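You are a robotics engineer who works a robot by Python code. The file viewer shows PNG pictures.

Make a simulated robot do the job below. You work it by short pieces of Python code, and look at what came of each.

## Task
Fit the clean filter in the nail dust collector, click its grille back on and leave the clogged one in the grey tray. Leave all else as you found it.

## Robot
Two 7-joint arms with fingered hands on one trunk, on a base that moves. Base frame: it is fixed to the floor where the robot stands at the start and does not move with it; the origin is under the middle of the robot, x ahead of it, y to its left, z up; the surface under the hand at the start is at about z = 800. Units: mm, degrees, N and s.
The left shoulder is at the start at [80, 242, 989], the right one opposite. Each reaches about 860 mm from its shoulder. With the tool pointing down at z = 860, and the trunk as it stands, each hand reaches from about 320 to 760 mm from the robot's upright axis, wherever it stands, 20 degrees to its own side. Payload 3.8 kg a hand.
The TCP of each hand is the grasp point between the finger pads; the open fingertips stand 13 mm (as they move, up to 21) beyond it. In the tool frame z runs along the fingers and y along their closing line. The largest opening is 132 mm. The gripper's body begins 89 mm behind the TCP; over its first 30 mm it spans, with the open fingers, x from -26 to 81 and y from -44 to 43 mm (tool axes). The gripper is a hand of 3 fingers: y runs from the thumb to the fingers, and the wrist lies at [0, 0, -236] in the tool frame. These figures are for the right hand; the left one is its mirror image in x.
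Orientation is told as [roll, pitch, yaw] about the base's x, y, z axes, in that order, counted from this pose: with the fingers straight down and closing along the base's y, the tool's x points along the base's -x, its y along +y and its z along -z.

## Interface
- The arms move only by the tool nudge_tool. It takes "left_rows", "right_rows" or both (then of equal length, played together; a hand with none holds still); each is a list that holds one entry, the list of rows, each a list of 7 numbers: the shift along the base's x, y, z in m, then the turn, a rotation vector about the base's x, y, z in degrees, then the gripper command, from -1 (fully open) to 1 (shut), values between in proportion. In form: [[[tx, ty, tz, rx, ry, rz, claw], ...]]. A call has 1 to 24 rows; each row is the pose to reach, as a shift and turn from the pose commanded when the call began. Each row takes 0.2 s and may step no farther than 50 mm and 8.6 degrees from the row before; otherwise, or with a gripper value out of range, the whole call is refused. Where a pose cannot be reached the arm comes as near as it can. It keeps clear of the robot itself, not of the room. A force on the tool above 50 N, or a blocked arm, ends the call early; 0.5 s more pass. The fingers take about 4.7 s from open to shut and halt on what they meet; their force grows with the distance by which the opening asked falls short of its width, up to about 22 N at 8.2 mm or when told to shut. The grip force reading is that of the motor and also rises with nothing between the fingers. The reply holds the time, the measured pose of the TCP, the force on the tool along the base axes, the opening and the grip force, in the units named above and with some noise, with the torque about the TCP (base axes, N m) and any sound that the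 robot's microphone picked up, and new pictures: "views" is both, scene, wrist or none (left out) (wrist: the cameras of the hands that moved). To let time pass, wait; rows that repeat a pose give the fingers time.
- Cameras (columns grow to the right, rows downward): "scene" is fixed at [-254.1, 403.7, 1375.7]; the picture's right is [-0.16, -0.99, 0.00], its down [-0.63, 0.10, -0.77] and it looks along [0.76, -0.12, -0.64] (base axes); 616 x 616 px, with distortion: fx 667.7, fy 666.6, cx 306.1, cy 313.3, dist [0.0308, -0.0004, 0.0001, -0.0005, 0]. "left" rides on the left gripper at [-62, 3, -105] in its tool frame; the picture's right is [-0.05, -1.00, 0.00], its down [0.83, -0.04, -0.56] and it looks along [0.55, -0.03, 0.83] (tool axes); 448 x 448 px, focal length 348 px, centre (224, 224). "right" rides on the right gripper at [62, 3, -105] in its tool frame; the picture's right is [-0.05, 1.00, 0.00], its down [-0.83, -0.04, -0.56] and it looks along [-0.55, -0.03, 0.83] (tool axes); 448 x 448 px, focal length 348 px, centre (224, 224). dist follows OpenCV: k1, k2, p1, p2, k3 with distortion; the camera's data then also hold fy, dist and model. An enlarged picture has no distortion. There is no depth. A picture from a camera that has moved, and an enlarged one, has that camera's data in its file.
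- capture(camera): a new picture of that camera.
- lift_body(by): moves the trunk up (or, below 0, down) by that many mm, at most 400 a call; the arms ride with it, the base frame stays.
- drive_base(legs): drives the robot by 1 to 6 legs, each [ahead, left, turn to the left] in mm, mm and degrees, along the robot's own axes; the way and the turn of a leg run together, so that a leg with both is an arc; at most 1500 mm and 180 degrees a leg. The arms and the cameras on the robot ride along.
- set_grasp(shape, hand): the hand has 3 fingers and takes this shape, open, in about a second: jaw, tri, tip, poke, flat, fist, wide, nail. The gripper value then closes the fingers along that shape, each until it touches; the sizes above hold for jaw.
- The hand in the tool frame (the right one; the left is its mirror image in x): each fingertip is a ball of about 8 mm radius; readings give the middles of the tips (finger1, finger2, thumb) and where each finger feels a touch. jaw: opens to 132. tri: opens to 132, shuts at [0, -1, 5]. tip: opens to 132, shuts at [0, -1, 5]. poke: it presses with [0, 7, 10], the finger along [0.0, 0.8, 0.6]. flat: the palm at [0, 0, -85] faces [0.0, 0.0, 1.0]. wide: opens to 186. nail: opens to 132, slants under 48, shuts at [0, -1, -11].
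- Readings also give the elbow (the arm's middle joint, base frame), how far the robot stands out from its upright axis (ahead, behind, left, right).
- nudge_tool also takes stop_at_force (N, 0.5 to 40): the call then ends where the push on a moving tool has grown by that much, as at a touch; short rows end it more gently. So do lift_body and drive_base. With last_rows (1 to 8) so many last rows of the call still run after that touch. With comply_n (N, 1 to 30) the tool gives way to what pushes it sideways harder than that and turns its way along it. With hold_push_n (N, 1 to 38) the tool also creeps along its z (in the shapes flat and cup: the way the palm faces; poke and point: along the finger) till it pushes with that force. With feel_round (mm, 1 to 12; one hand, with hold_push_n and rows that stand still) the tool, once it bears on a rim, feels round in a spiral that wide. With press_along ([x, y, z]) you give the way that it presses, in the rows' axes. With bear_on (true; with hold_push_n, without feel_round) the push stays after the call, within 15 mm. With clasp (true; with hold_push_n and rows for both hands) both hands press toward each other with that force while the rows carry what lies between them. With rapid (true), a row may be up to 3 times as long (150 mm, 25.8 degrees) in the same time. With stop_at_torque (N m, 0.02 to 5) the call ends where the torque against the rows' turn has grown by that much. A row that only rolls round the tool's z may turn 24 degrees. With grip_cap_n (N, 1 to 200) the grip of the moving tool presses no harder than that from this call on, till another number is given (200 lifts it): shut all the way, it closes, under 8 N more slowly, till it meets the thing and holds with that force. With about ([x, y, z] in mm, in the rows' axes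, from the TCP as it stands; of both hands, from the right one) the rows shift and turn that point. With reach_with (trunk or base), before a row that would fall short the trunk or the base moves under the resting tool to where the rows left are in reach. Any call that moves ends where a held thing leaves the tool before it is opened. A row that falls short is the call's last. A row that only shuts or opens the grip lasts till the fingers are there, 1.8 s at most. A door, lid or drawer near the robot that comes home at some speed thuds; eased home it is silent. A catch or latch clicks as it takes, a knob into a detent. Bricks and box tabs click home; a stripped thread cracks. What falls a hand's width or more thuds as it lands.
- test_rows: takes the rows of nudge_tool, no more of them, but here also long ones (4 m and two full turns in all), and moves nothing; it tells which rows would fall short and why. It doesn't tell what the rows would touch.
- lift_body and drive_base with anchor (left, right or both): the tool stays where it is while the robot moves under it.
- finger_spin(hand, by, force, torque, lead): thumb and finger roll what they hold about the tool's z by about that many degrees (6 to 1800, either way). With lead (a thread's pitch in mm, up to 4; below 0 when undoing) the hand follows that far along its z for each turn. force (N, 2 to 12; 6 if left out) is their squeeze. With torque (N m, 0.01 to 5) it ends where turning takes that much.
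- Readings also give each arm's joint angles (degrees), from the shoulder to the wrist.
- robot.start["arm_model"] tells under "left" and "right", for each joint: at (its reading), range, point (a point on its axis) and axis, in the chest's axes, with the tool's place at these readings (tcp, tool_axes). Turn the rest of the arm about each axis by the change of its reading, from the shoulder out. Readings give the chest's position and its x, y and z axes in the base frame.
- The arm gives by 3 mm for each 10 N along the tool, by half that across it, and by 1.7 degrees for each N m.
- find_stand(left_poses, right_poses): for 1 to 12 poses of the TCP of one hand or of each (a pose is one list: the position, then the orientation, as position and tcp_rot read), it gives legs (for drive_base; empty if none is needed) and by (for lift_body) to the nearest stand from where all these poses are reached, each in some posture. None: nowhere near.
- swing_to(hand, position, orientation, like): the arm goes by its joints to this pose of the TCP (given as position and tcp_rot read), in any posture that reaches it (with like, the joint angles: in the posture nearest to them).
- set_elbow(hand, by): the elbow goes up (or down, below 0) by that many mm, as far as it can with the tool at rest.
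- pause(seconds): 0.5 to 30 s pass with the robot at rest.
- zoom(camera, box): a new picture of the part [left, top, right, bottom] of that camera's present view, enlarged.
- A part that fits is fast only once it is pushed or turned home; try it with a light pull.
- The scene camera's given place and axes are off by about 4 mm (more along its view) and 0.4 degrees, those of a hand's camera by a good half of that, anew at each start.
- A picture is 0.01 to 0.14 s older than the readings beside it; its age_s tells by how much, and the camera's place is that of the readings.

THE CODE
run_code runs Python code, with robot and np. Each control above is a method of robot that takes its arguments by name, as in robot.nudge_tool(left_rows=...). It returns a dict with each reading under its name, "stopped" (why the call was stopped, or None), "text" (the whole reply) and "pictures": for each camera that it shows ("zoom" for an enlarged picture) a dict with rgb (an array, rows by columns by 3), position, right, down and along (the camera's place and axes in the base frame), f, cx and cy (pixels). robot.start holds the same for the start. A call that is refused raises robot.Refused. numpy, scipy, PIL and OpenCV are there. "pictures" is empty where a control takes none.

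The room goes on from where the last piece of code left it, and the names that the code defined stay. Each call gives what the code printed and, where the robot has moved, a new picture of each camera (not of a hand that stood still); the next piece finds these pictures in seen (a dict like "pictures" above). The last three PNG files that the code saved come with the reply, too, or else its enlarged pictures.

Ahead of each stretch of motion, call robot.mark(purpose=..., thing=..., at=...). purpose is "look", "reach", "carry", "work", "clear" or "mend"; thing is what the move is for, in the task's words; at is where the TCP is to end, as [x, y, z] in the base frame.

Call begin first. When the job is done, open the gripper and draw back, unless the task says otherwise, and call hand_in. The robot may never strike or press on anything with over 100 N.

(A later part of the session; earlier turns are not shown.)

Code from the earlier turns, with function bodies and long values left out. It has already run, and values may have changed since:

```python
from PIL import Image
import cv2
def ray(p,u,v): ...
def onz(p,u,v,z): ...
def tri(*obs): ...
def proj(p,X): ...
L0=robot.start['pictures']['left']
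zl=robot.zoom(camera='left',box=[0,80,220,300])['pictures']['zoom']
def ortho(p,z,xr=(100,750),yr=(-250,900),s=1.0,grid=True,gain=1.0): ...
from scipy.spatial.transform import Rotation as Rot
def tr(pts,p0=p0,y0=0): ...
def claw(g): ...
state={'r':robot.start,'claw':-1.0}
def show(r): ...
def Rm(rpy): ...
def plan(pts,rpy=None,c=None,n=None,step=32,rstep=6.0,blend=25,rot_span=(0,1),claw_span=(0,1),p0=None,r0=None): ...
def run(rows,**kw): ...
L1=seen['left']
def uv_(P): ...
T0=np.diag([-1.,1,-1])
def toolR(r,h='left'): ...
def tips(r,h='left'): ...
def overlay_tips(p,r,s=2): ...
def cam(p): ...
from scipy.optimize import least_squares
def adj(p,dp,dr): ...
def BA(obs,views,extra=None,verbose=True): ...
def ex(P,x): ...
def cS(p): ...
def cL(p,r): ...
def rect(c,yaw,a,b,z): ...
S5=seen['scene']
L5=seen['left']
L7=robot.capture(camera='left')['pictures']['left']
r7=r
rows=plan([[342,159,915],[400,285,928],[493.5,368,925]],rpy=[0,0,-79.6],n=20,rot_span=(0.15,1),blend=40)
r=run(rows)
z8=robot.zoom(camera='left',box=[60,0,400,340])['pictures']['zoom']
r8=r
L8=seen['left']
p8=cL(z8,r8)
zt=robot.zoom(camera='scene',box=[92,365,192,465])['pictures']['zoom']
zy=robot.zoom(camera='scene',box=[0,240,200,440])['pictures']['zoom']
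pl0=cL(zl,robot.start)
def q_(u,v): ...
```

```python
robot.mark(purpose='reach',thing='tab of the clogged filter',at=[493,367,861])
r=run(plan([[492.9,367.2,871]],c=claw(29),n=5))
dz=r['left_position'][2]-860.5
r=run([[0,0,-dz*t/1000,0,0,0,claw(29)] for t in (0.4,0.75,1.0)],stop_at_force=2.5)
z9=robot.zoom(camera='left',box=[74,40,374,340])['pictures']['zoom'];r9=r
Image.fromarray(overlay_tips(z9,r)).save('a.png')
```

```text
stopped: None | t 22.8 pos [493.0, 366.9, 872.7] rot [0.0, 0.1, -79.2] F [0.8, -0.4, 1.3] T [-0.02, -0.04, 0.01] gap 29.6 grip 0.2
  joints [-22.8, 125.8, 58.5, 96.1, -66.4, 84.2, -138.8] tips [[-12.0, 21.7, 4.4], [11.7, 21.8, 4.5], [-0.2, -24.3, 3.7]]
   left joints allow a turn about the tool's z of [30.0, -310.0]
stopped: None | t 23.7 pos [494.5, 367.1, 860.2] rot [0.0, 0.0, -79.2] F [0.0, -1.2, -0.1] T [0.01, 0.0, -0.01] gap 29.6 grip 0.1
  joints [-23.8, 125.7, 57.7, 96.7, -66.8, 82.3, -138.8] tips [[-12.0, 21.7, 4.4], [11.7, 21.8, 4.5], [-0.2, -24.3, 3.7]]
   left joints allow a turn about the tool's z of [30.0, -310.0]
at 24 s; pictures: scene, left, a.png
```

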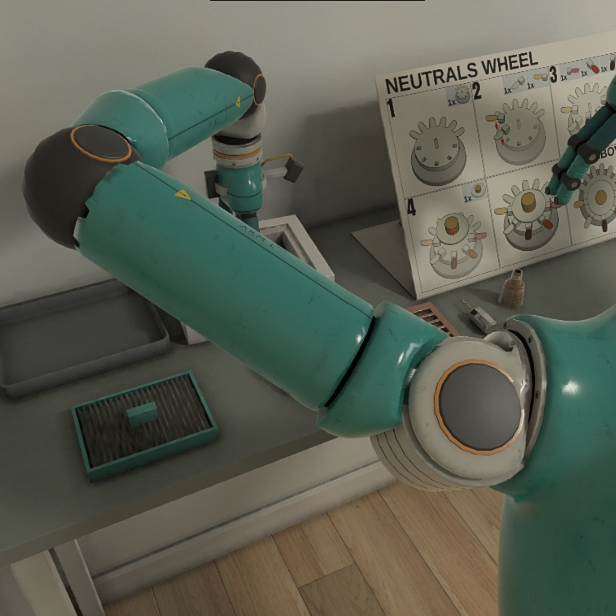

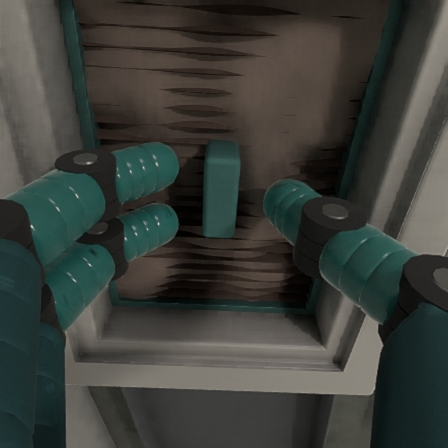

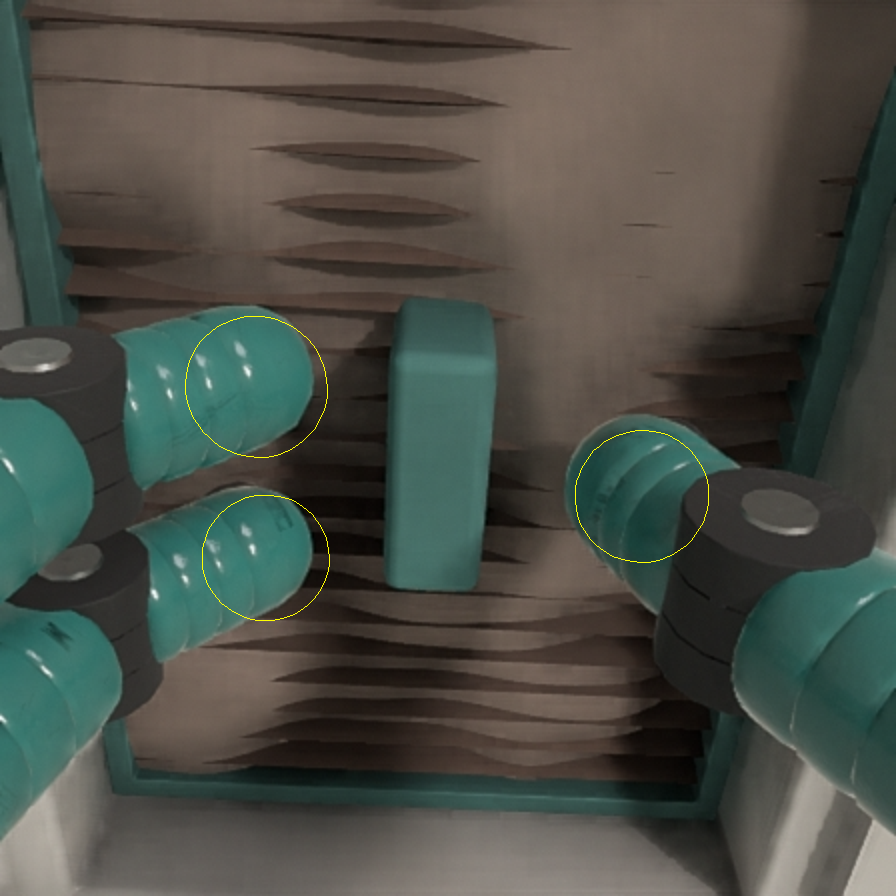

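```python
p9=cL(z9,r9)
for a,b in (((396,292),(390,368)),((460,294),(496,371)),((451,450),(479,592)),((391,448),(385,589)),((608,639),(717,820))):
    print(tri((p8,a[0]/2,a[1]/2),(p9,b[0]/2,b[1]/2)))
for z in (842,844,846,848):
    a=onz(p9,112/2,795/2,z);b=onz(p9,717/2,820/2,z);print(z,a.round(1),b.round(1),np.linalg.norm(a-b).round(1),np.degrees(np.arctan2(*(a-b)[[1,0]])).round(1))
for z in (856,858,860,862):
    cs=np.array([onz(p9,u/2,v/2,z) for u,v in((390,368),(496,371),(479,592),(385,589))]);print(z,cs.mean(0).round(1),np.linalg.norm(cs[0]-cs[1]).round(1),np.linalg.norm(cs[1]-cs[2]).round(1))
print(tips(r9).round(1))
```

```text
(array([502.6, 354.2, 857.1]), [0.1, 0.1])
(array([490.9, 351.9, 856.8]), [0.0, 0.0])
(array([484.5, 383.9, 854.1]), [0.0, 0.0])
(array([496.7, 386.3, 854.2]), [0.0, 0.0])
(array([431.1, 429.7, 842.4]), [0.8, 0.8])
842 [531.8 448.3 842. ] [430.2 429.6 842. ] 103.3 10.4
844 [531.4 446.  844. ] [431.4 427.6 844. ] 101.6 10.4
846 [531.  443.6 846. ] [432.7 425.6 846. ] 99.9 10.4
848 [530.6 441.3 848. ] [433.9 423.6 848. ] 98.3 10.4
856 [493.8 368.6 856. ] 12.0 30.9
858 [494.1 367.5 858. ] 11.8 30.4
860 [494.3 366.3 860. ] 11.5 29.8
862 [494.6 365.2 862. ] 11.3 29.2
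[[518.1 359.4 855.8]
 [513.7 382.7 855.7]
 [470.7 362.4 856.5]]
at 24 s; pictures: none, as the robot has not moved
```

```python
r=run([[-0.0003,0,-0.0013,0,0,0,claw(24)],[-0.0005,0,-0.0025,0,0,0,claw(19)]],stop_at_force=2.5)
r=run([[0,0,0,0,0,0,1.0]])
z10=robot.zoom(camera='left',box=[74,40,374,340])['pictures']['zoom'];r10=r
Image.fromarray(overlay_tips(z10,r)).save('a.png')
```

```text
stopped: None | t 24.6 pos [493.3, 367.7, 857.4] rot [0.0, 0.0, -79.2] F [-0.5, 0.1, 0.0] T [-0.05, -0.01, 0.04] gap 19.1 grip 0.0
  joints [-24.1, 125.6, 57.4, 97.1, -67.0, 81.7, -138.6] tips [[-12.8, 16.6, 3.3], [12.0, 15.5, 4.2], [0.1, -14.1, 2.4]]
   left joints allow a turn about the tool's z of [30.0, -310.0]
stopped: None | t 25.8 pos [493.4, 367.6, 857.4] rot [0.0, 0.0, -79.3] F [-0.2, 0.5, 0.3] T [0.01, -0.05, 0.02] gap 8.2 grip 22.2
  joints [-24.1, 125.7, 57.4, 97.1, -67.1, 81.7, -138.6] tips [[-12.3, 11.9, 5.4], [11.1, 12.5, 5.5], [0.1, -11.9, 3.3]]
   left_mean force [0.2, -0.23, 0.27]
   left_touch [[-11.2, 5.2, 6.2], [12.1, 6.8, 5.3], [-0.3, -6.7, 2.1]]
   right_mean force [0.28, 0.13, -0.04]
   left joints allow a turn about the tool's z of [30.0, -310.0]
at 26 s; pictures: scene, left, a.png
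```

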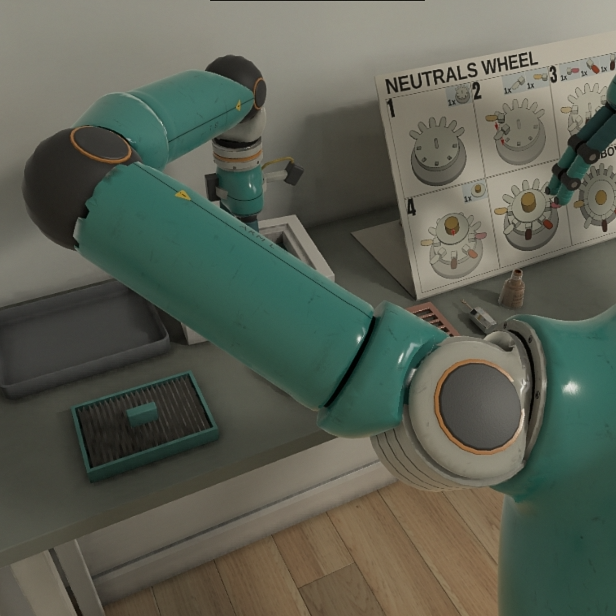

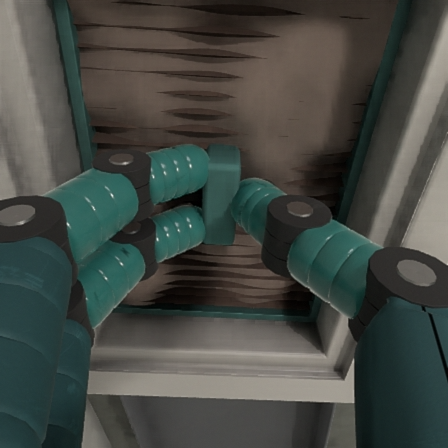

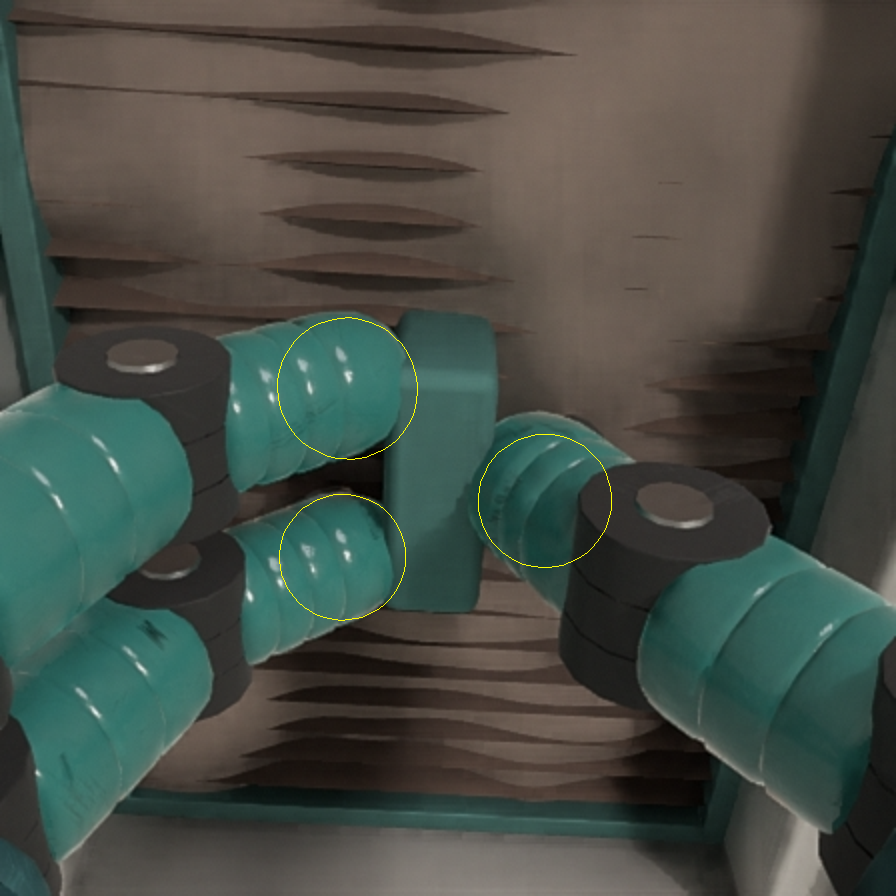

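```python
L10=seen['left']
robot.mark(purpose='carry',thing='clogged filter, out of the collector',at=[493,368,922])
r=run([[0,0,z/1000,0,0,0,1.0] for z in (3,8,15,25,35,45,55)],stop_at_force=10)
```

```text
stopped: None | t 28.6 pos [493.1, 367.1, 913.0] rot [0.0, 0.0, -79.3] F [0.0, -0.6, -0.7] T [0.02, -0.03, 0.02] gap 8.3 grip 22.1
  joints [-21.5, 125.9, 63.1, 93.1, -65.5, 90.8, -139.3] tips [[-12.3, 11.9, 5.4], [11.1, 12.5, 5.5], [0.1, -11.9, 3.3]]
   left_touch [[-10.6, 6.0, 4.8], [12.2, 5.9, 5.1], [-0.7, -6.6, 2.9]]
   left joints allow a turn about the tool's z of [30.0, -320.0]
at 29 s; pictures: scene, left
```

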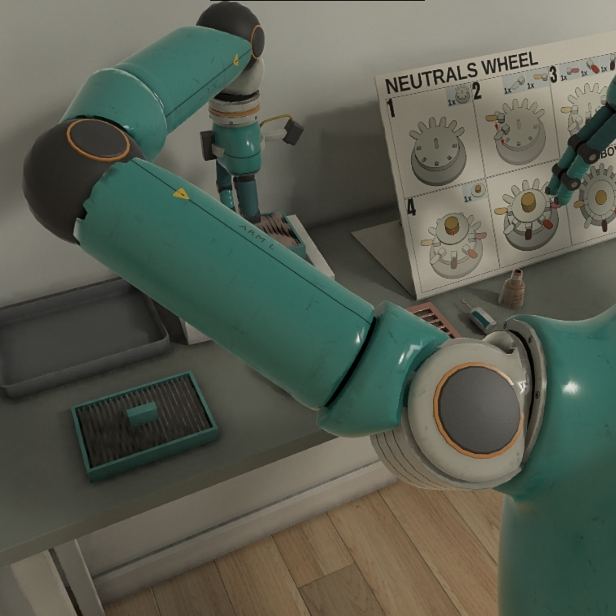

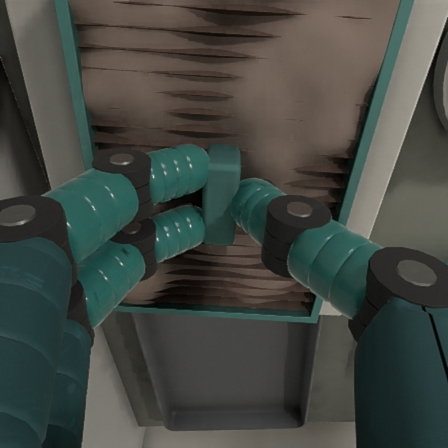

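```python
L11=seen['left'];r11=r
robot.mark(purpose='carry',thing='clogged filter, into the grey tray',at=[436,587,838])
print(tr([[436,587,922,-72.3],[436,587,838,-72.3],[436,587,885,-72.3],[270,501,885,-74.2],[270,501,832,-74.2]],p0=np.array(r['left_position']),y0=-79.3))
rows=plan([[490,380,924],[436,587,922],[436,587,856]],rpy=[0,0,-72.3],n=15,rot_span=(0.1,0.8),blend=30)
r=run(rows);print(r['left_elbow'],uv_(r['left_elbow']))
```

```text
every row is in reach
left fingertips at the last pose, as now bent (base frame): [[284.0, 492.0, 827.0], [278.0, 515.0, 826.0], [258.0, 497.0, 828.0]]
stopped: None | t 32.1 pos [434.3, 587.9, 855.4] rot [0.1, -0.1, -72.2] F [0.0, -0.4, -0.1] T [0.02, 0.01, -0.03] gap 8.8 grip 22.2
  joints [-17.8, 105.1, 51.7, 80.0, -77.1, 92.8, -164.1] tips [[-11.7, 10.0, 5.2], [12.2, 10.3, 5.3], [0.1, -11.9, 3.3]]
   left_touch [[-11.8, 5.9, 5.3], [11.4, 5.7, 5.6], [0.3, -6.1, 3.2]]
   left joints allow a turn about the tool's z of [0.0, -330.0]
[139.1, 550.4, 1068.8] [277. 496.]
at 32 s; pictures: scene, left
```

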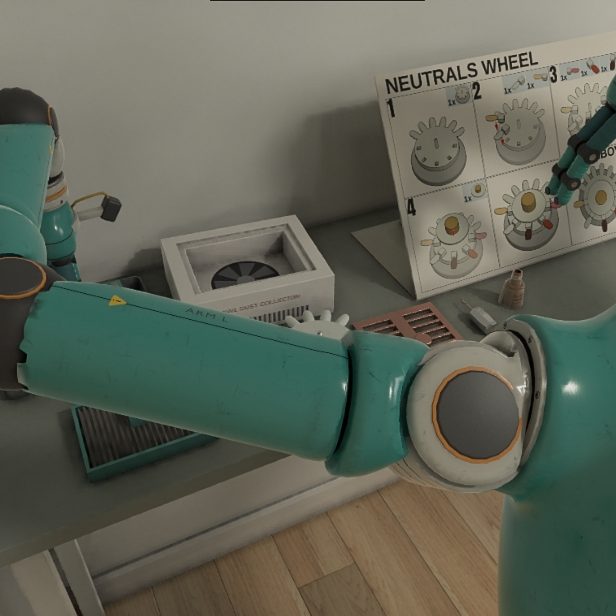

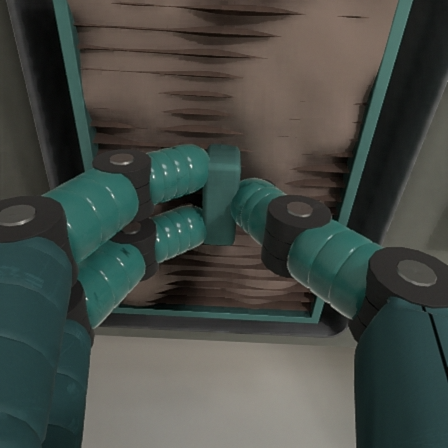

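```python
S12=seen['scene']
r=run([[0,0,-z/1000,0,0,0,1.0] for z in (5,10,14,16,18,20,22,24,26,28)],stop_at_force=2.5)
zw=robot.zoom(camera='scene',box=[150,190,350,390])['pictures']['zoom']
zgr=robot.zoom(camera='scene',box=[340,260,480,400])['pictures']['zoom']
```

```text
stopped: stopped in row 8 (left hand): the force on the tool changed by as much as was asked; the commanded pose now lies on the row's line, as far along as the tool got | t 34.1 pos [434.6, 586.0, 836.7] rot [0.2, -0.2, -72.2] F [-0.3, -0.7, 1.3] T [0.03, -0.03, -0.03] gap 8.7 grip 21.9
  joints [-18.7, 105.1, 49.3, 81.1, -76.5, 89.3, -163.8] tips [[-11.7, 10.0, 5.2], [12.2, 10.3, 5.3], [0.1, -11.9, 3.3]]
   left_touch [[-12.6, 6.5, 5.1], [11.6, 6.5, 4.4], [1.0, -5.1, 3.9]]
   left joints allow a turn about the tool's z of [0.0, -330.0]
   stopped in row 8 (left hand) the force on the tool changed by as much as was asked; the commanded pose now lies on the row's line, as far along as the tool got
at 34 s; pictures: scene, left, 072_zoom.png, 073_zoom.png
```

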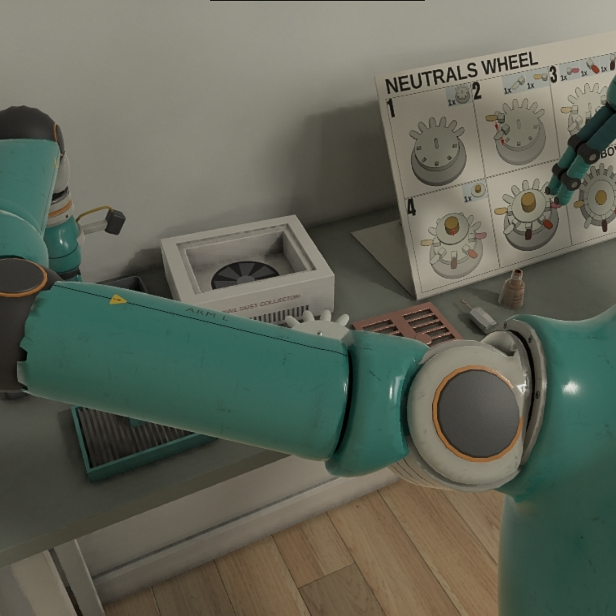

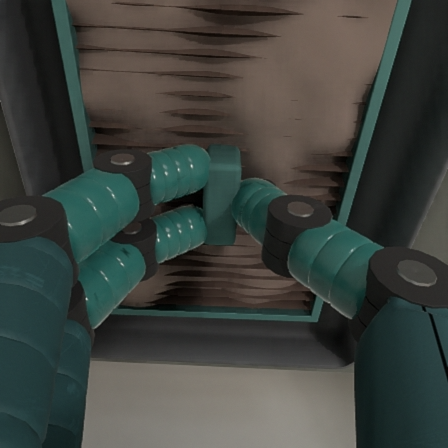

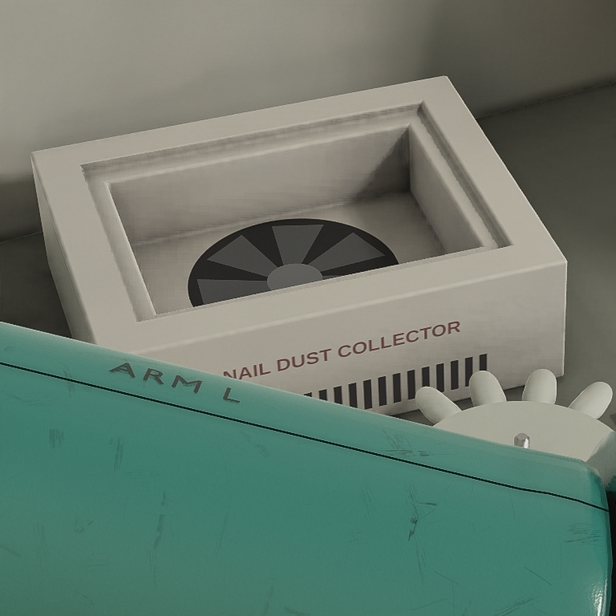

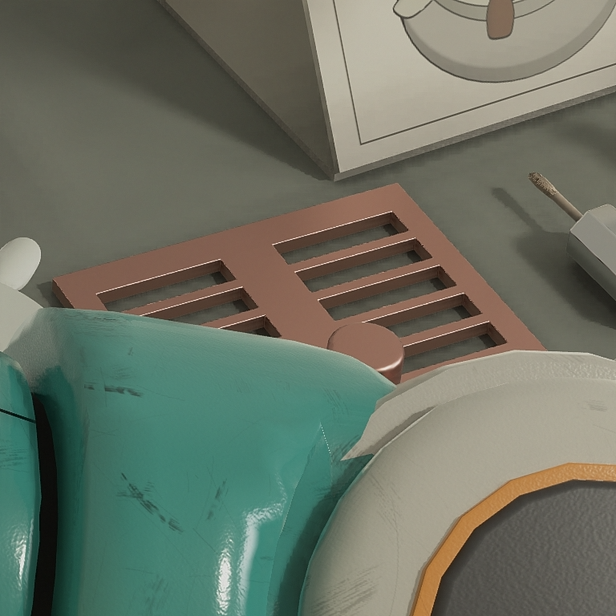

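```python
r13=r
pc=cL(L0,robot.start);a=np.radians(15);V=np.array([-np.sin(a),np.cos(a),0]);U=np.array([np.cos(a),np.sin(a),0])
for q in [(187,256),(203,293),(225,340)]:
    Pq=onz(pc,*q,0);print('floor',uv_(Pq))
us=np.arange(-800,700,2.);zs_=np.arange(1300,-50,-2.);UU,ZZ=np.meshgrid(us,zs_)
def wall(p,v):
    Pw=UU.reshape(-1,1)*U+v*V+ZZ.reshape(-1,1)*[0,0,1];uv=proj(p,Pw).astype(np.float32);uv[((Pw-p['position'])@p['along'])<10]=-100
    return cv2.remap(np.ascontiguousarray(p['rgb']),uv[:,0].reshape(UU.shape),uv[:,1].reshape(UU.shape),cv2.INTER_LINEAR)
w=wall(pc,607);w2=wall(L1,607);w[w.sum(2)==0]=w2[w.sum(2)==0]
for u in range(-800,700,200): cv2.putText(w,str(u),(int((u+800)/2),12),0,0.4,(255,255,0));cv2.line(w,(int((u+800)/2),0),(int((u+800)/2),700),(90,90,0))
Image.fromarray(w).save('a.png')
AM=robot.start['arm_model']['left']
def fk(q,r):
    Rr=np.eye(3);t=np.zeros(3);pts=[]
    for i in range(7):
        p=np.array(AM['point'][i]);ax=np.array(AM['axis'][i]);pts.append(Rr@p+t)
        Ri=Rot.from_rotvec(ax/np.linalg.norm(ax)*np.radians(q[i]-AM['at'][i])).as_matrix()
        t=Rr@(p-Ri@p)+t;Rr=Rr@Ri
    Cx=np.array(r['chest axes']).T;c=np.array(r['chest position'])
    return Cx@(Rr@np.array(AM['tcp'])+t)+c,Cx@Rr@np.array(AM['tool_axes']).T,np.array(pts)@Cx.T+c
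q0=np.array(r['left_joint angles']);f_=fk(q0,r);print(f_[0],f_[2][3],r['left_elbow'])
lo,hi=np.array(AM['range']).T
def ik(p,yaw,ez=None,q0=q0):
    Rt=Rm([0,0,yaw]).as_matrix()@T0
    def f(q):
        P_,R_,J=fk(q,r)
        return np.r_[P_-p,Rot.from_matrix(R_@Rt.T).as_rotvec(degrees=True)*5,(q-q0)*0.01,0 if ez is None else (J[3][2]-ez)*0.2]
    s=least_squares(f,np.clip(q0,lo+1,hi-1),bounds=(lo,hi));return s.x,fk(s.x,r)[2][3],s.cost
for z in (885,832):
  for ez in (None,1100,1150,1180,1200,1220):
    q,e,c=ik(np.array([269,501,z]),-74.4,ez);print(z,ez,q.round(),e.round(),uv_(e),round(c,2))
```

```text
floor [-310.  610.]
floor [-527.  597.]
floor [-860.  569.]
[435.47049061 585.48957502 836.15751704] [ 137.93596196  549.1019492  1068.2444379 ] [139.9, 548.7, 1067.9]
885 None [ -24.   77.   81.  122.  -78.  114. -146.] [  4. 559. 996.] [149. 539.] 0.22
885 1100 [ -62.   77.  100.  122.  -71.   92. -152.] [ -27.  537. 1100.] [113. 526.] 0.35
885 1150 [ -66.   76.  102.  122.  -70.   90. -153.] [ -28.  532. 1113.] [110. 522.] 28.21
885 1180 [ -66.   76.  102.  122.  -70.   90. -153.] [ -28.  532. 1113.] [110. 522.] 90.96
885 1200 [ -66.   76.  102.  122.  -70.   90. -153.] [ -28.  532. 1113.] [110. 522.] 152.78
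885 1220 [ -66.   76.  102.  122.  -70.   90. -153.] [ -28.  532. 1113.] [110. 522.] 230.6
832 None [ -27.   74.   74.  125.  -83.  104. -148.] [-15. 555. 991.] [129. 540.] 0.21
832 1100 [ -63.   77.   90.  125.  -76.   83. -152.] [ -26.  537. 1100.] [114. 526.] 0.33
832 1150 [ -66.   77.   92.  125.  -75.   81. -152.] [ -26.  535. 1108.] [114. 523.] 36.01
832 1180 [ -66.   77.   92.  125.  -75.   81. -152.] [ -26.  535. 1108.] [114. 523.] 104.65
832 1200 [ -66.   77.   92.  125.  -75.   81. -152.] [ -26.  535. 1108.] [114. 523.] 170.41
832 1220 [ -66.   77.   92.  125.  -75.   81. -152.] [ -26.  535. 1108.] [114. 523.] 252.15
at 34 s; pictures: a.png
```

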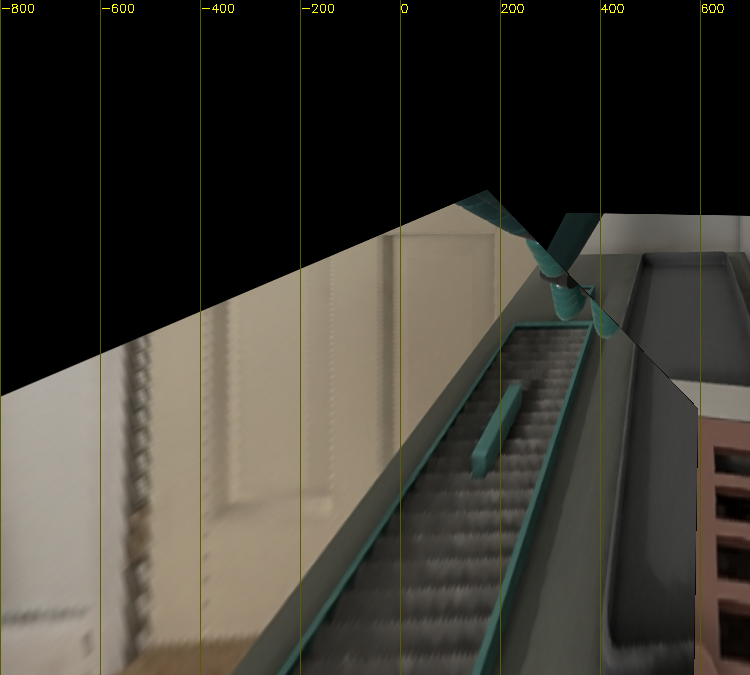

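```python
Rn=robot.capture(camera='right')['pictures']['right']
zr=robot.zoom(camera='right',box=[0,40,220,260])['pictures']['zoom'];Image.fromarray(zr['rgb']).resize((896,896)).save('a.png')
print(onz(Rn,50,175,815).round(),onz(Rn,80,222,815).round(),[onz(Rn,*q,0).round() for q in((105,75),(60,68))])
Image.fromarray(np.hstack([ortho(L5,0,(-900,500),(-800,700),0.45,grid=200,gain=1.3),ortho(L0,0,(-900,500),(-800,700),0.45,grid=200,gain=1.3)])).save('b.png')
import copy
rs=r
for dy in (-60,-85):
    r=dict(rs);r['chest position']=list(np.array(rs['chest position'])+[0,dy,0])
    for p_,y_,qq in (([269,501,885],-74.4,q0),([269,501,832],-74.4,q0),([493,367,925],-79.4,np.array(r8['left_joint angles'])),([341,159,824],14.4,np.array(r7['left_joint angles']))):
        q,e,c=ik(np.array(p_),y_,None,qq);print(dy,p_,q.round(),e.round(),uv_(e),round(c,2))
r=rs;print(r['stands out'],r['robot x, y, heading'])
```

```text
[ 441. -226.  815.] [ 494. -213.  815.] [array([ 497., -422.,    0.]), array([ 471., -550.,    0.])]
-60 [269, 501, 885] [ -26.   76.   81.  111.  -83.  114. -159.] [ -3. 498. 998.] [125. 482.] 0.17
-60 [269, 501, 832] [ -29.   73.   74.  114.  -86.  104. -160.] [-21. 494. 995.] [108. 482.] 0.16
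-60 [493, 367, 925] [ -19.  122.   61.   86.  -67.   95. -149.] [ 206.  444. 1124.] [314. 375.] 0.01
-60 [341, 159, 824] [-13. 129.  55. 137. -69.  71.  -4.] [ 224.  419. 1149.] [325. 347.] 0.02
-85 [269, 501, 885] [ -27.   77.   81.  106.  -85.  113. -164.] [  -3.  473. 1001.] [119. 458.] 0.16
-85 [269, 501, 832] [ -30.   74.   74.  109.  -87.  103. -165.] [-20. 469. 998.] [102. 458.] 0.14
-85 [493, 367, 925] [ -20.  121.   60.   83.  -68.   96. -153.] [ 202.  423. 1121.] [305. 356.] 0.02
-85 [341, 159, 824] [-13. 123.  55. 137. -70.  74.  -8.] [ 205.  416. 1132.] [306. 348.] 0.03
[493.0, 289.0, 639.0, 413.0] [0.4, 1.2, 0.3]
at 34 s; pictures: a.png, b.png
```

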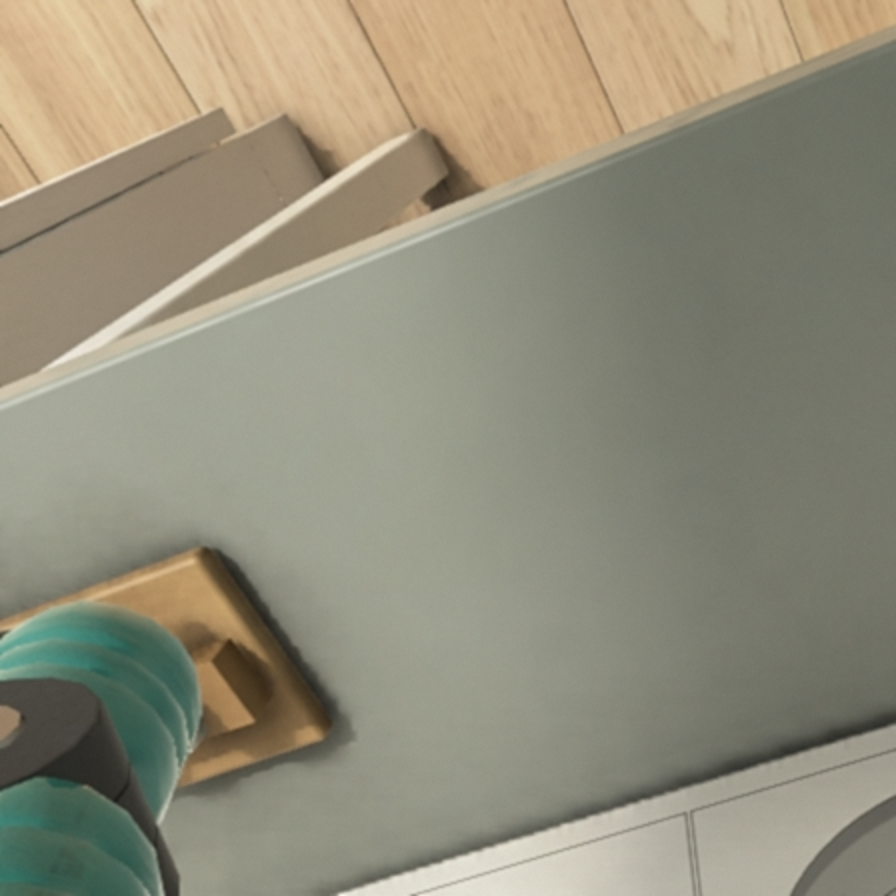

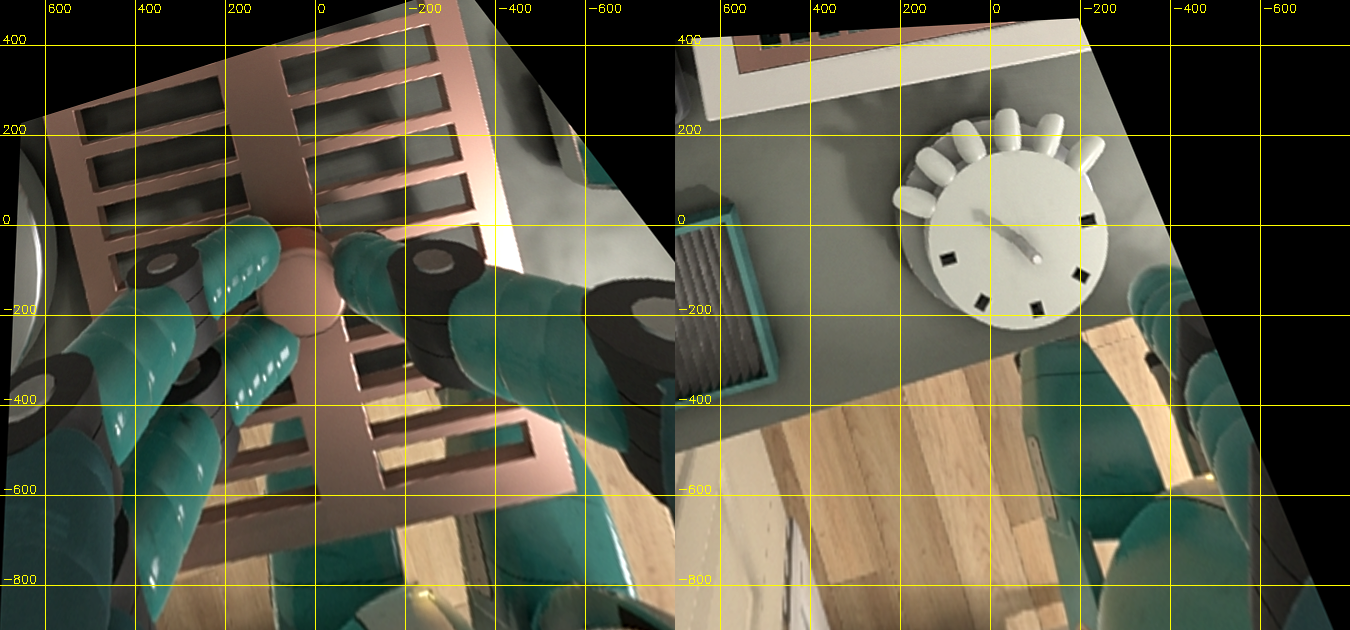

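```python
robot.mark(purpose='clear',thing='clogged filter in the grey tray',at=[434,586,900])
r=run([[0,0,0,0,0,0,claw(30)]])
r=run(plan([[432,584,900]],n=5))
Lt=robot.capture(camera='left')['pictures']['left'];Image.fromarray(Lt['rgb']).save('a.png')
robot.mark(purpose='reach',thing='clean filter',at=[269,501,832])
r=robot.drive_base(legs=[[0,-85,0]]);state['r']=r;show(r);print(r['robot x, y, heading'],r['right_position'],r['stands out'])
print(tr([[269,501,880,-74.2],[269,501,832,-74.2]],p0=np.array(r['left_position']),y0=r['left_tcp_rot'][2]))
```

```text
stopped: None | t 35.4 pos [434.6, 586.0, 836.5] rot [0.1, -0.1, -72.2] F [-0.5, -0.4, 0.0] T [-0.02, 0.0, 0.04] gap 29.4 grip 0.1
  joints [-18.7, 105.1, 49.2, 81.0, -76.5, 89.3, -163.8] tips [[-11.8, 23.6, 5.0], [12.1, 23.9, 5.2], [0.0, -23.3, 4.1]]
   left_mean force [-0.24, -0.09, 0.52]
   right_mean force [0.28, -0.25, -0.1]
   left joints allow a turn about the tool's z of [0.0, -330.0]
stopped: None | t 36.8 pos [433.4, 584.6, 898.0] rot [0.2, -0.2, -72.2] F [-1.0, -0.3, -0.4] T [0.02, 0.03, 0.01] gap 30.0 grip 0.0
  joints [-13.4, 105.5, 55.2, 78.4, -78.4, 100.6, -163.6] tips [[-11.8, 23.6, 5.0], [12.1, 23.9, 5.2], [0.0, -23.3, 4.1]]
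   left joints allow a turn about the tool's z of [0.0, -330.0]
stopped: None | t 38.5 pos [432.2, 498.3, 898.4] rot [0.1, -0.1, -72.2] F [0.9, -1.4, -0.2] T [0.01, 0.04, 0.01] gap 30.0 grip 0.0
  joints [-13.4, 105.6, 55.1, 78.2, -78.3, 100.6, -163.7] tips [[-11.8, 23.6, 5.0], [12.1, 23.9, 5.2], [0.0, -23.3, 4.1]]
[0.8, -80.2, -0.0] [370.4, -146.1, 1001.9] [498.0, 289.0, 636.0, 414.0]
every row is in reach
left fingertips at the last pose, as now bent (base frame): [[295.0, 497.0, 828.0], [289.0, 520.0, 828.0], [247.0, 496.0, 828.0]]
at 38 s; pictures: scene, right, left, a.png
```

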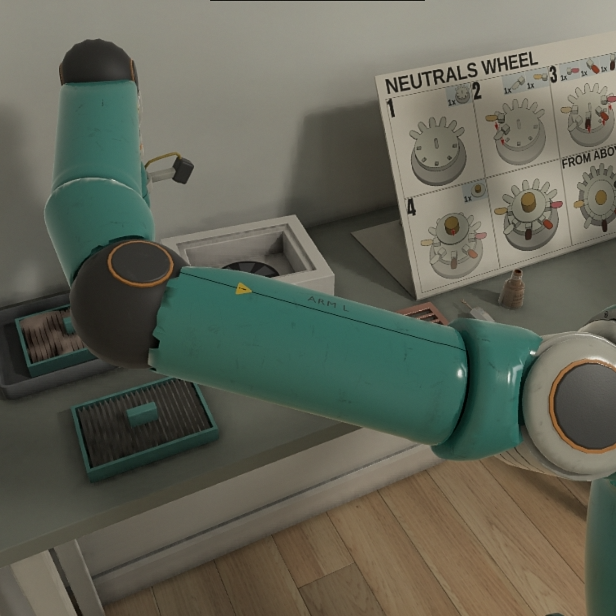

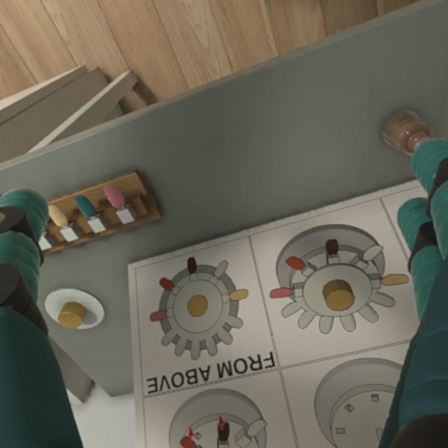

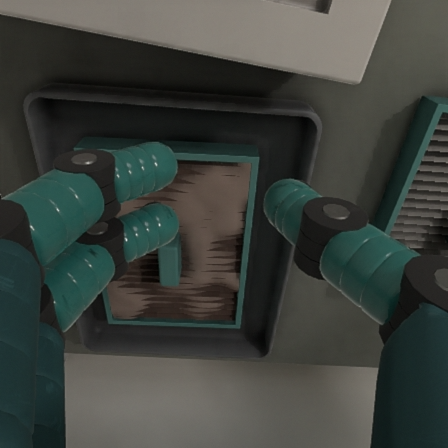

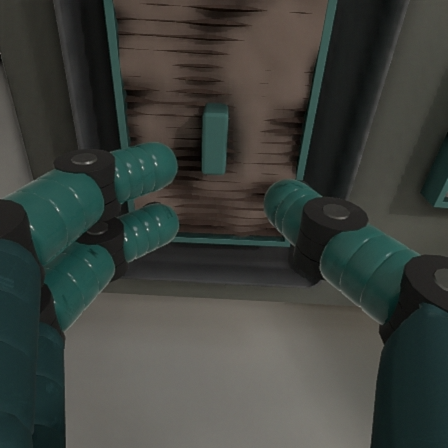

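```python
r=run(plan([[269,501,888],[269,501,856]],rpy=[0,0,-74.2],n=9,blend=30));print(r['left_elbow'],uv_(r['left_elbow']))
z14=robot.zoom(camera='left',box=[74,40,374,340])['pictures']['zoom'];r14=r
Image.fromarray(overlay_tips(z14,r)).save('a.png')
```

```text
stopped: None | t 40.6 pos [268.5, 504.0, 856.0] rot [-0.1, 0.1, -74.3] F [-0.7, 0.0, 0.4] T [0.02, -0.02, -0.01] gap 30.0 grip 0.0
  joints [-40.2, 76.1, 81.4, 107.8, -82.0, 100.7, -165.6] tips [[-11.8, 23.6, 5.0], [12.1, 23.9, 5.2], [0.0, -23.3, 4.1]]
   left joints allow a turn about the tool's z of [0.0, -340.0]
[-23.6, 467.2, 1036.2] [ 98. 457.]
at 41 s; pictures: scene, left, a.png
```

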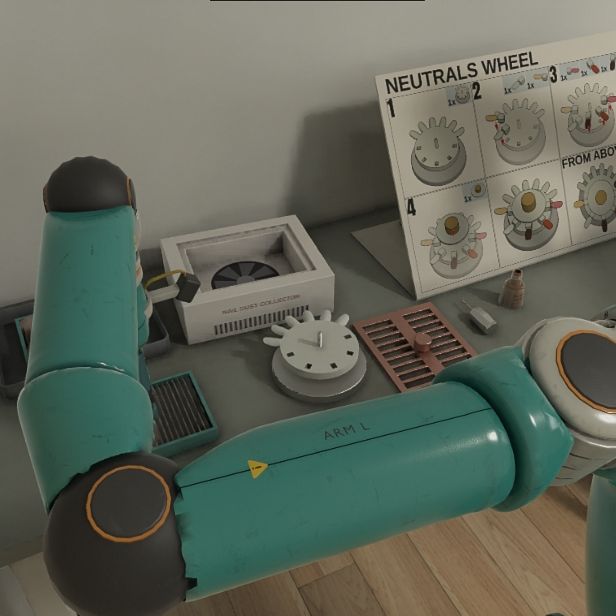

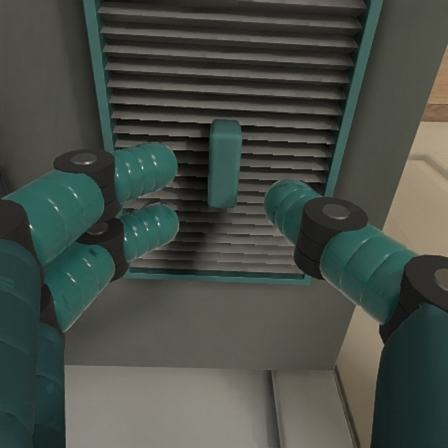

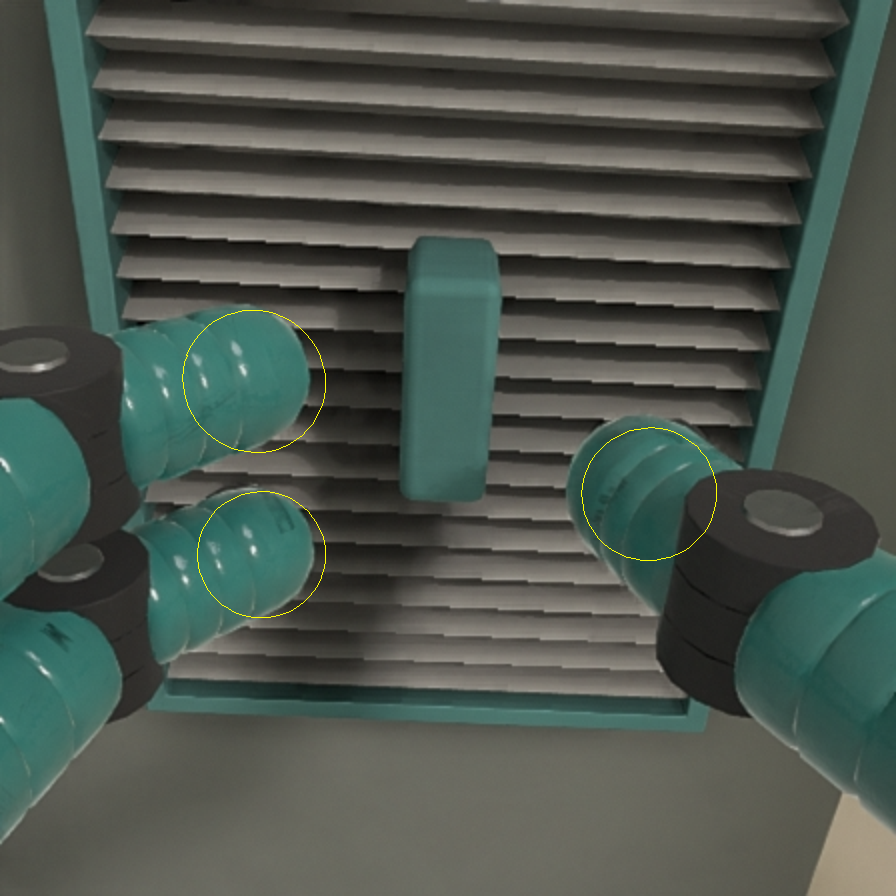

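```python
S14=seen['scene'];L14=seen['left']
zgr2=robot.zoom(camera='scene',box=[345,280,485,420])['pictures']['zoom']
def edge_pose(p,a,b,W=100.):
    f=lambda z:np.linalg.norm(onz(p,*a,z)-onz(p,*b,z))-W
    from scipy.optimize import brentq
    z=brentq(f,p['position'][2]-400,p['position'][2]-30);A=onz(p,*a,z);B=onz(p,*b,z)
    return (A+B)/2,np.degrees(np.arctan2(*(A-B)[[1,0]]))
p14=cL(z14,r14);p10=cL(z10,r10)
for nm,p,rr_,a,b,tb in (('z9',p9,r9,(56,397.5),(358.5,410),((390,368),(496,371),(479,592),(385,589))),('z14',p14,r14,(147/2,711/2),(705/2,732/2),((405,284),(501,286),(485,502),(400,499)))):
    M,yw=edge_pose(p,a,b);cs=np.array([onz(p,u/2,v/2,M[2]+12.5) for u,v in tb]).mean(0)
    print(nm,M.round(1),round(yw,2),'in tool',(toolR(rr_).T@(M-rr_['left_position'])).round(1),'tab',cs.round(1),(toolR(rr_).T@(cs-rr_['left_position'])).round(1),rr_['left_position'],rr_['left_tcp_rot'])
```

```text
z9 [481.8 434.7 845.9] 10.4 in tool [68.8  0.2 14.3] tab [494.1 367.2 858.4] [ 0.2 -0.4  1.8] [494.5, 367.1, 860.2] [0.0, 0.0, -79.2]
z14 [250.3 569.4 822.2] 15.81 in tool [67.8  0.3 33.9] tab [269.2 502.7 834.7] [-1.5  0.3 21.3] [268.5, 504.0, 856.0] [-0.1, 0.1, -74.3]
at 41 s; pictures: 086_zoom.png
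```

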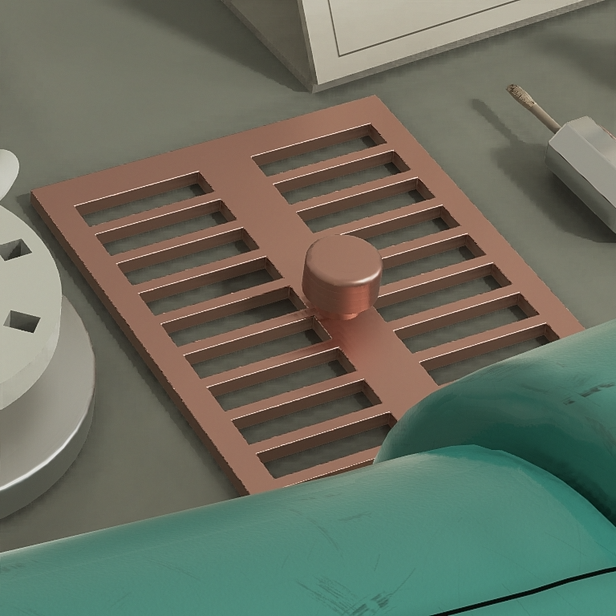

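```python
robot.mark(purpose='reach',thing='tab of the clean filter',at=[268.5,502.7,833])
r=run([[0,-0.0013*t,-0.023*t,0,0,0,claw(g)] for t,g in ((0.25,30),(0.5,27),(0.72,24),(0.88,21),(1.0,21))],stop_at_force=2.5)
r=run([[0,0,0,0,0,0,1.0]])
z15=robot.zoom(camera='left',box=[74,40,374,340])['pictures']['zoom'];r15=r
Image.fromarray(overlay_tips(z15,r)).save('a.png')
```

```text
stopped: None | t 42.1 pos [269.5, 501.0, 832.4] rot [0.0, 0.1, -74.3] F [0.4, 0.6, 0.9] T [-0.02, 0.0, 0.0] gap 19.4 grip 0.0
  joints [-39.7, 75.4, 77.4, 109.4, -83.4, 97.2, -165.0] tips [[-12.7, 19.1, 5.0], [12.6, 16.6, 4.9], [0.6, -17.8, 3.9]]
   left joints allow a turn about the tool's z of [0.0, -340.0]
stopped: None | t 43.4 pos [269.4, 501.1, 832.4] rot [-0.1, 0.1, -74.3] F [0.3, 1.1, 0.0] T [0.02, 0.0, 0.0] gap 7.7 grip 22.1
  joints [-39.7, 75.4, 77.4, 109.4, -83.4, 97.3, -165.0] tips [[-11.7, 11.9, 5.2], [11.9, 12.2, 5.0], [0.4, -11.1, 4.1]]
   left_mean force [0.08, 0.02, 0.31]
   left_touch [[-12.4, 6.8, 4.4], [10.3, 6.9, 5.7], [0.9, -5.9, 3.7]]
   right_mean force [0.29, 0.22, -0.18]
   left joints allow a turn about the tool's z of [0.0, -340.0]
at 43 s; pictures: scene, left, a.png
```

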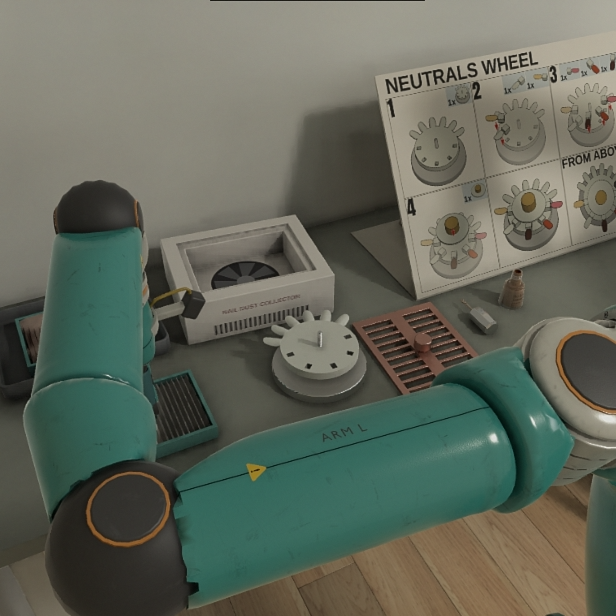

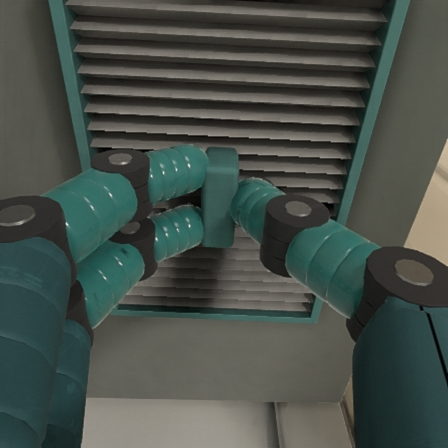

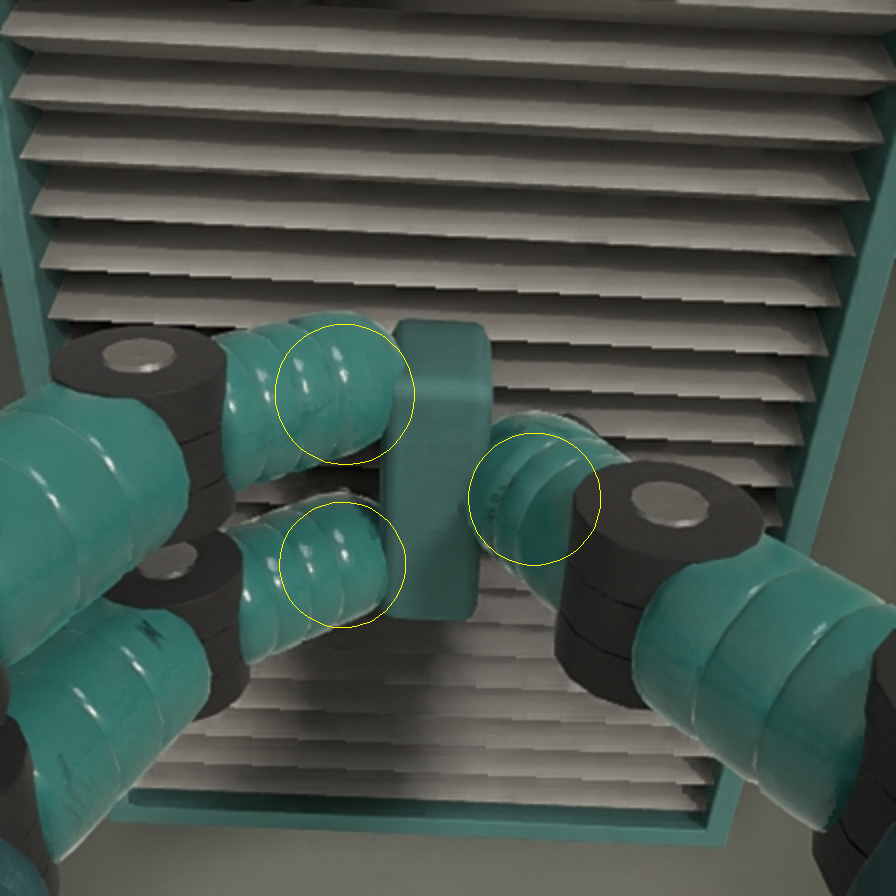

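```python
robot.mark(purpose='carry',thing='clean filter, into the collector',at=[493,367.5,857])
rows=plan([[272,499,922],[493,367.3,925],[493,367.3,911]],rpy=[0,0,-79.3],n=16,rot_span=(0.25,0.9),blend=45)
print(robot.test_rows(left_rows=[rows])['text'])
r=run(rows)
L16=robot.capture(camera='left')['pictures']['left'];r16=r
Image.fromarray(np.hstack([L11['rgb'],L16['rgb']])).resize((1792,896),Image.BICUBIC).save('a.png')
zs16=robot.zoom(camera='scene',box=[150,170,350,370])['pictures']['zoom'];Image.fromarray(zs16['rgb']).save('b.png')
```

```text
every row is in reach
left fingertips at the last pose, as now bent (base frame): [[507.0, 358.0, 907.0], [503.0, 381.0, 907.0], [483.0, 365.0, 908.0]]
stopped: None | t 47.1 pos [493.6, 365.7, 911.7] rot [0.1, -0.2, -79.3] F [0.4, -0.8, 0.2] T [0.01, 0.03, -0.02] gap 7.7 grip 21.8
  joints [-39.3, 119.6, 81.8, 84.0, -72.7, 96.8, -151.5] tips [[-11.7, 11.9, 5.2], [11.9, 12.2, 5.0], [0.4, -11.1, 4.1]]
   left_touch [[-11.6, 7.2, 5.1], [10.7, 6.9, 5.3], [0.4, -6.7, 3.7]]
   left joints allow a turn about the tool's z of [20.0, -320.0]
at 47 s; pictures: scene, left, a.png, b.png
```

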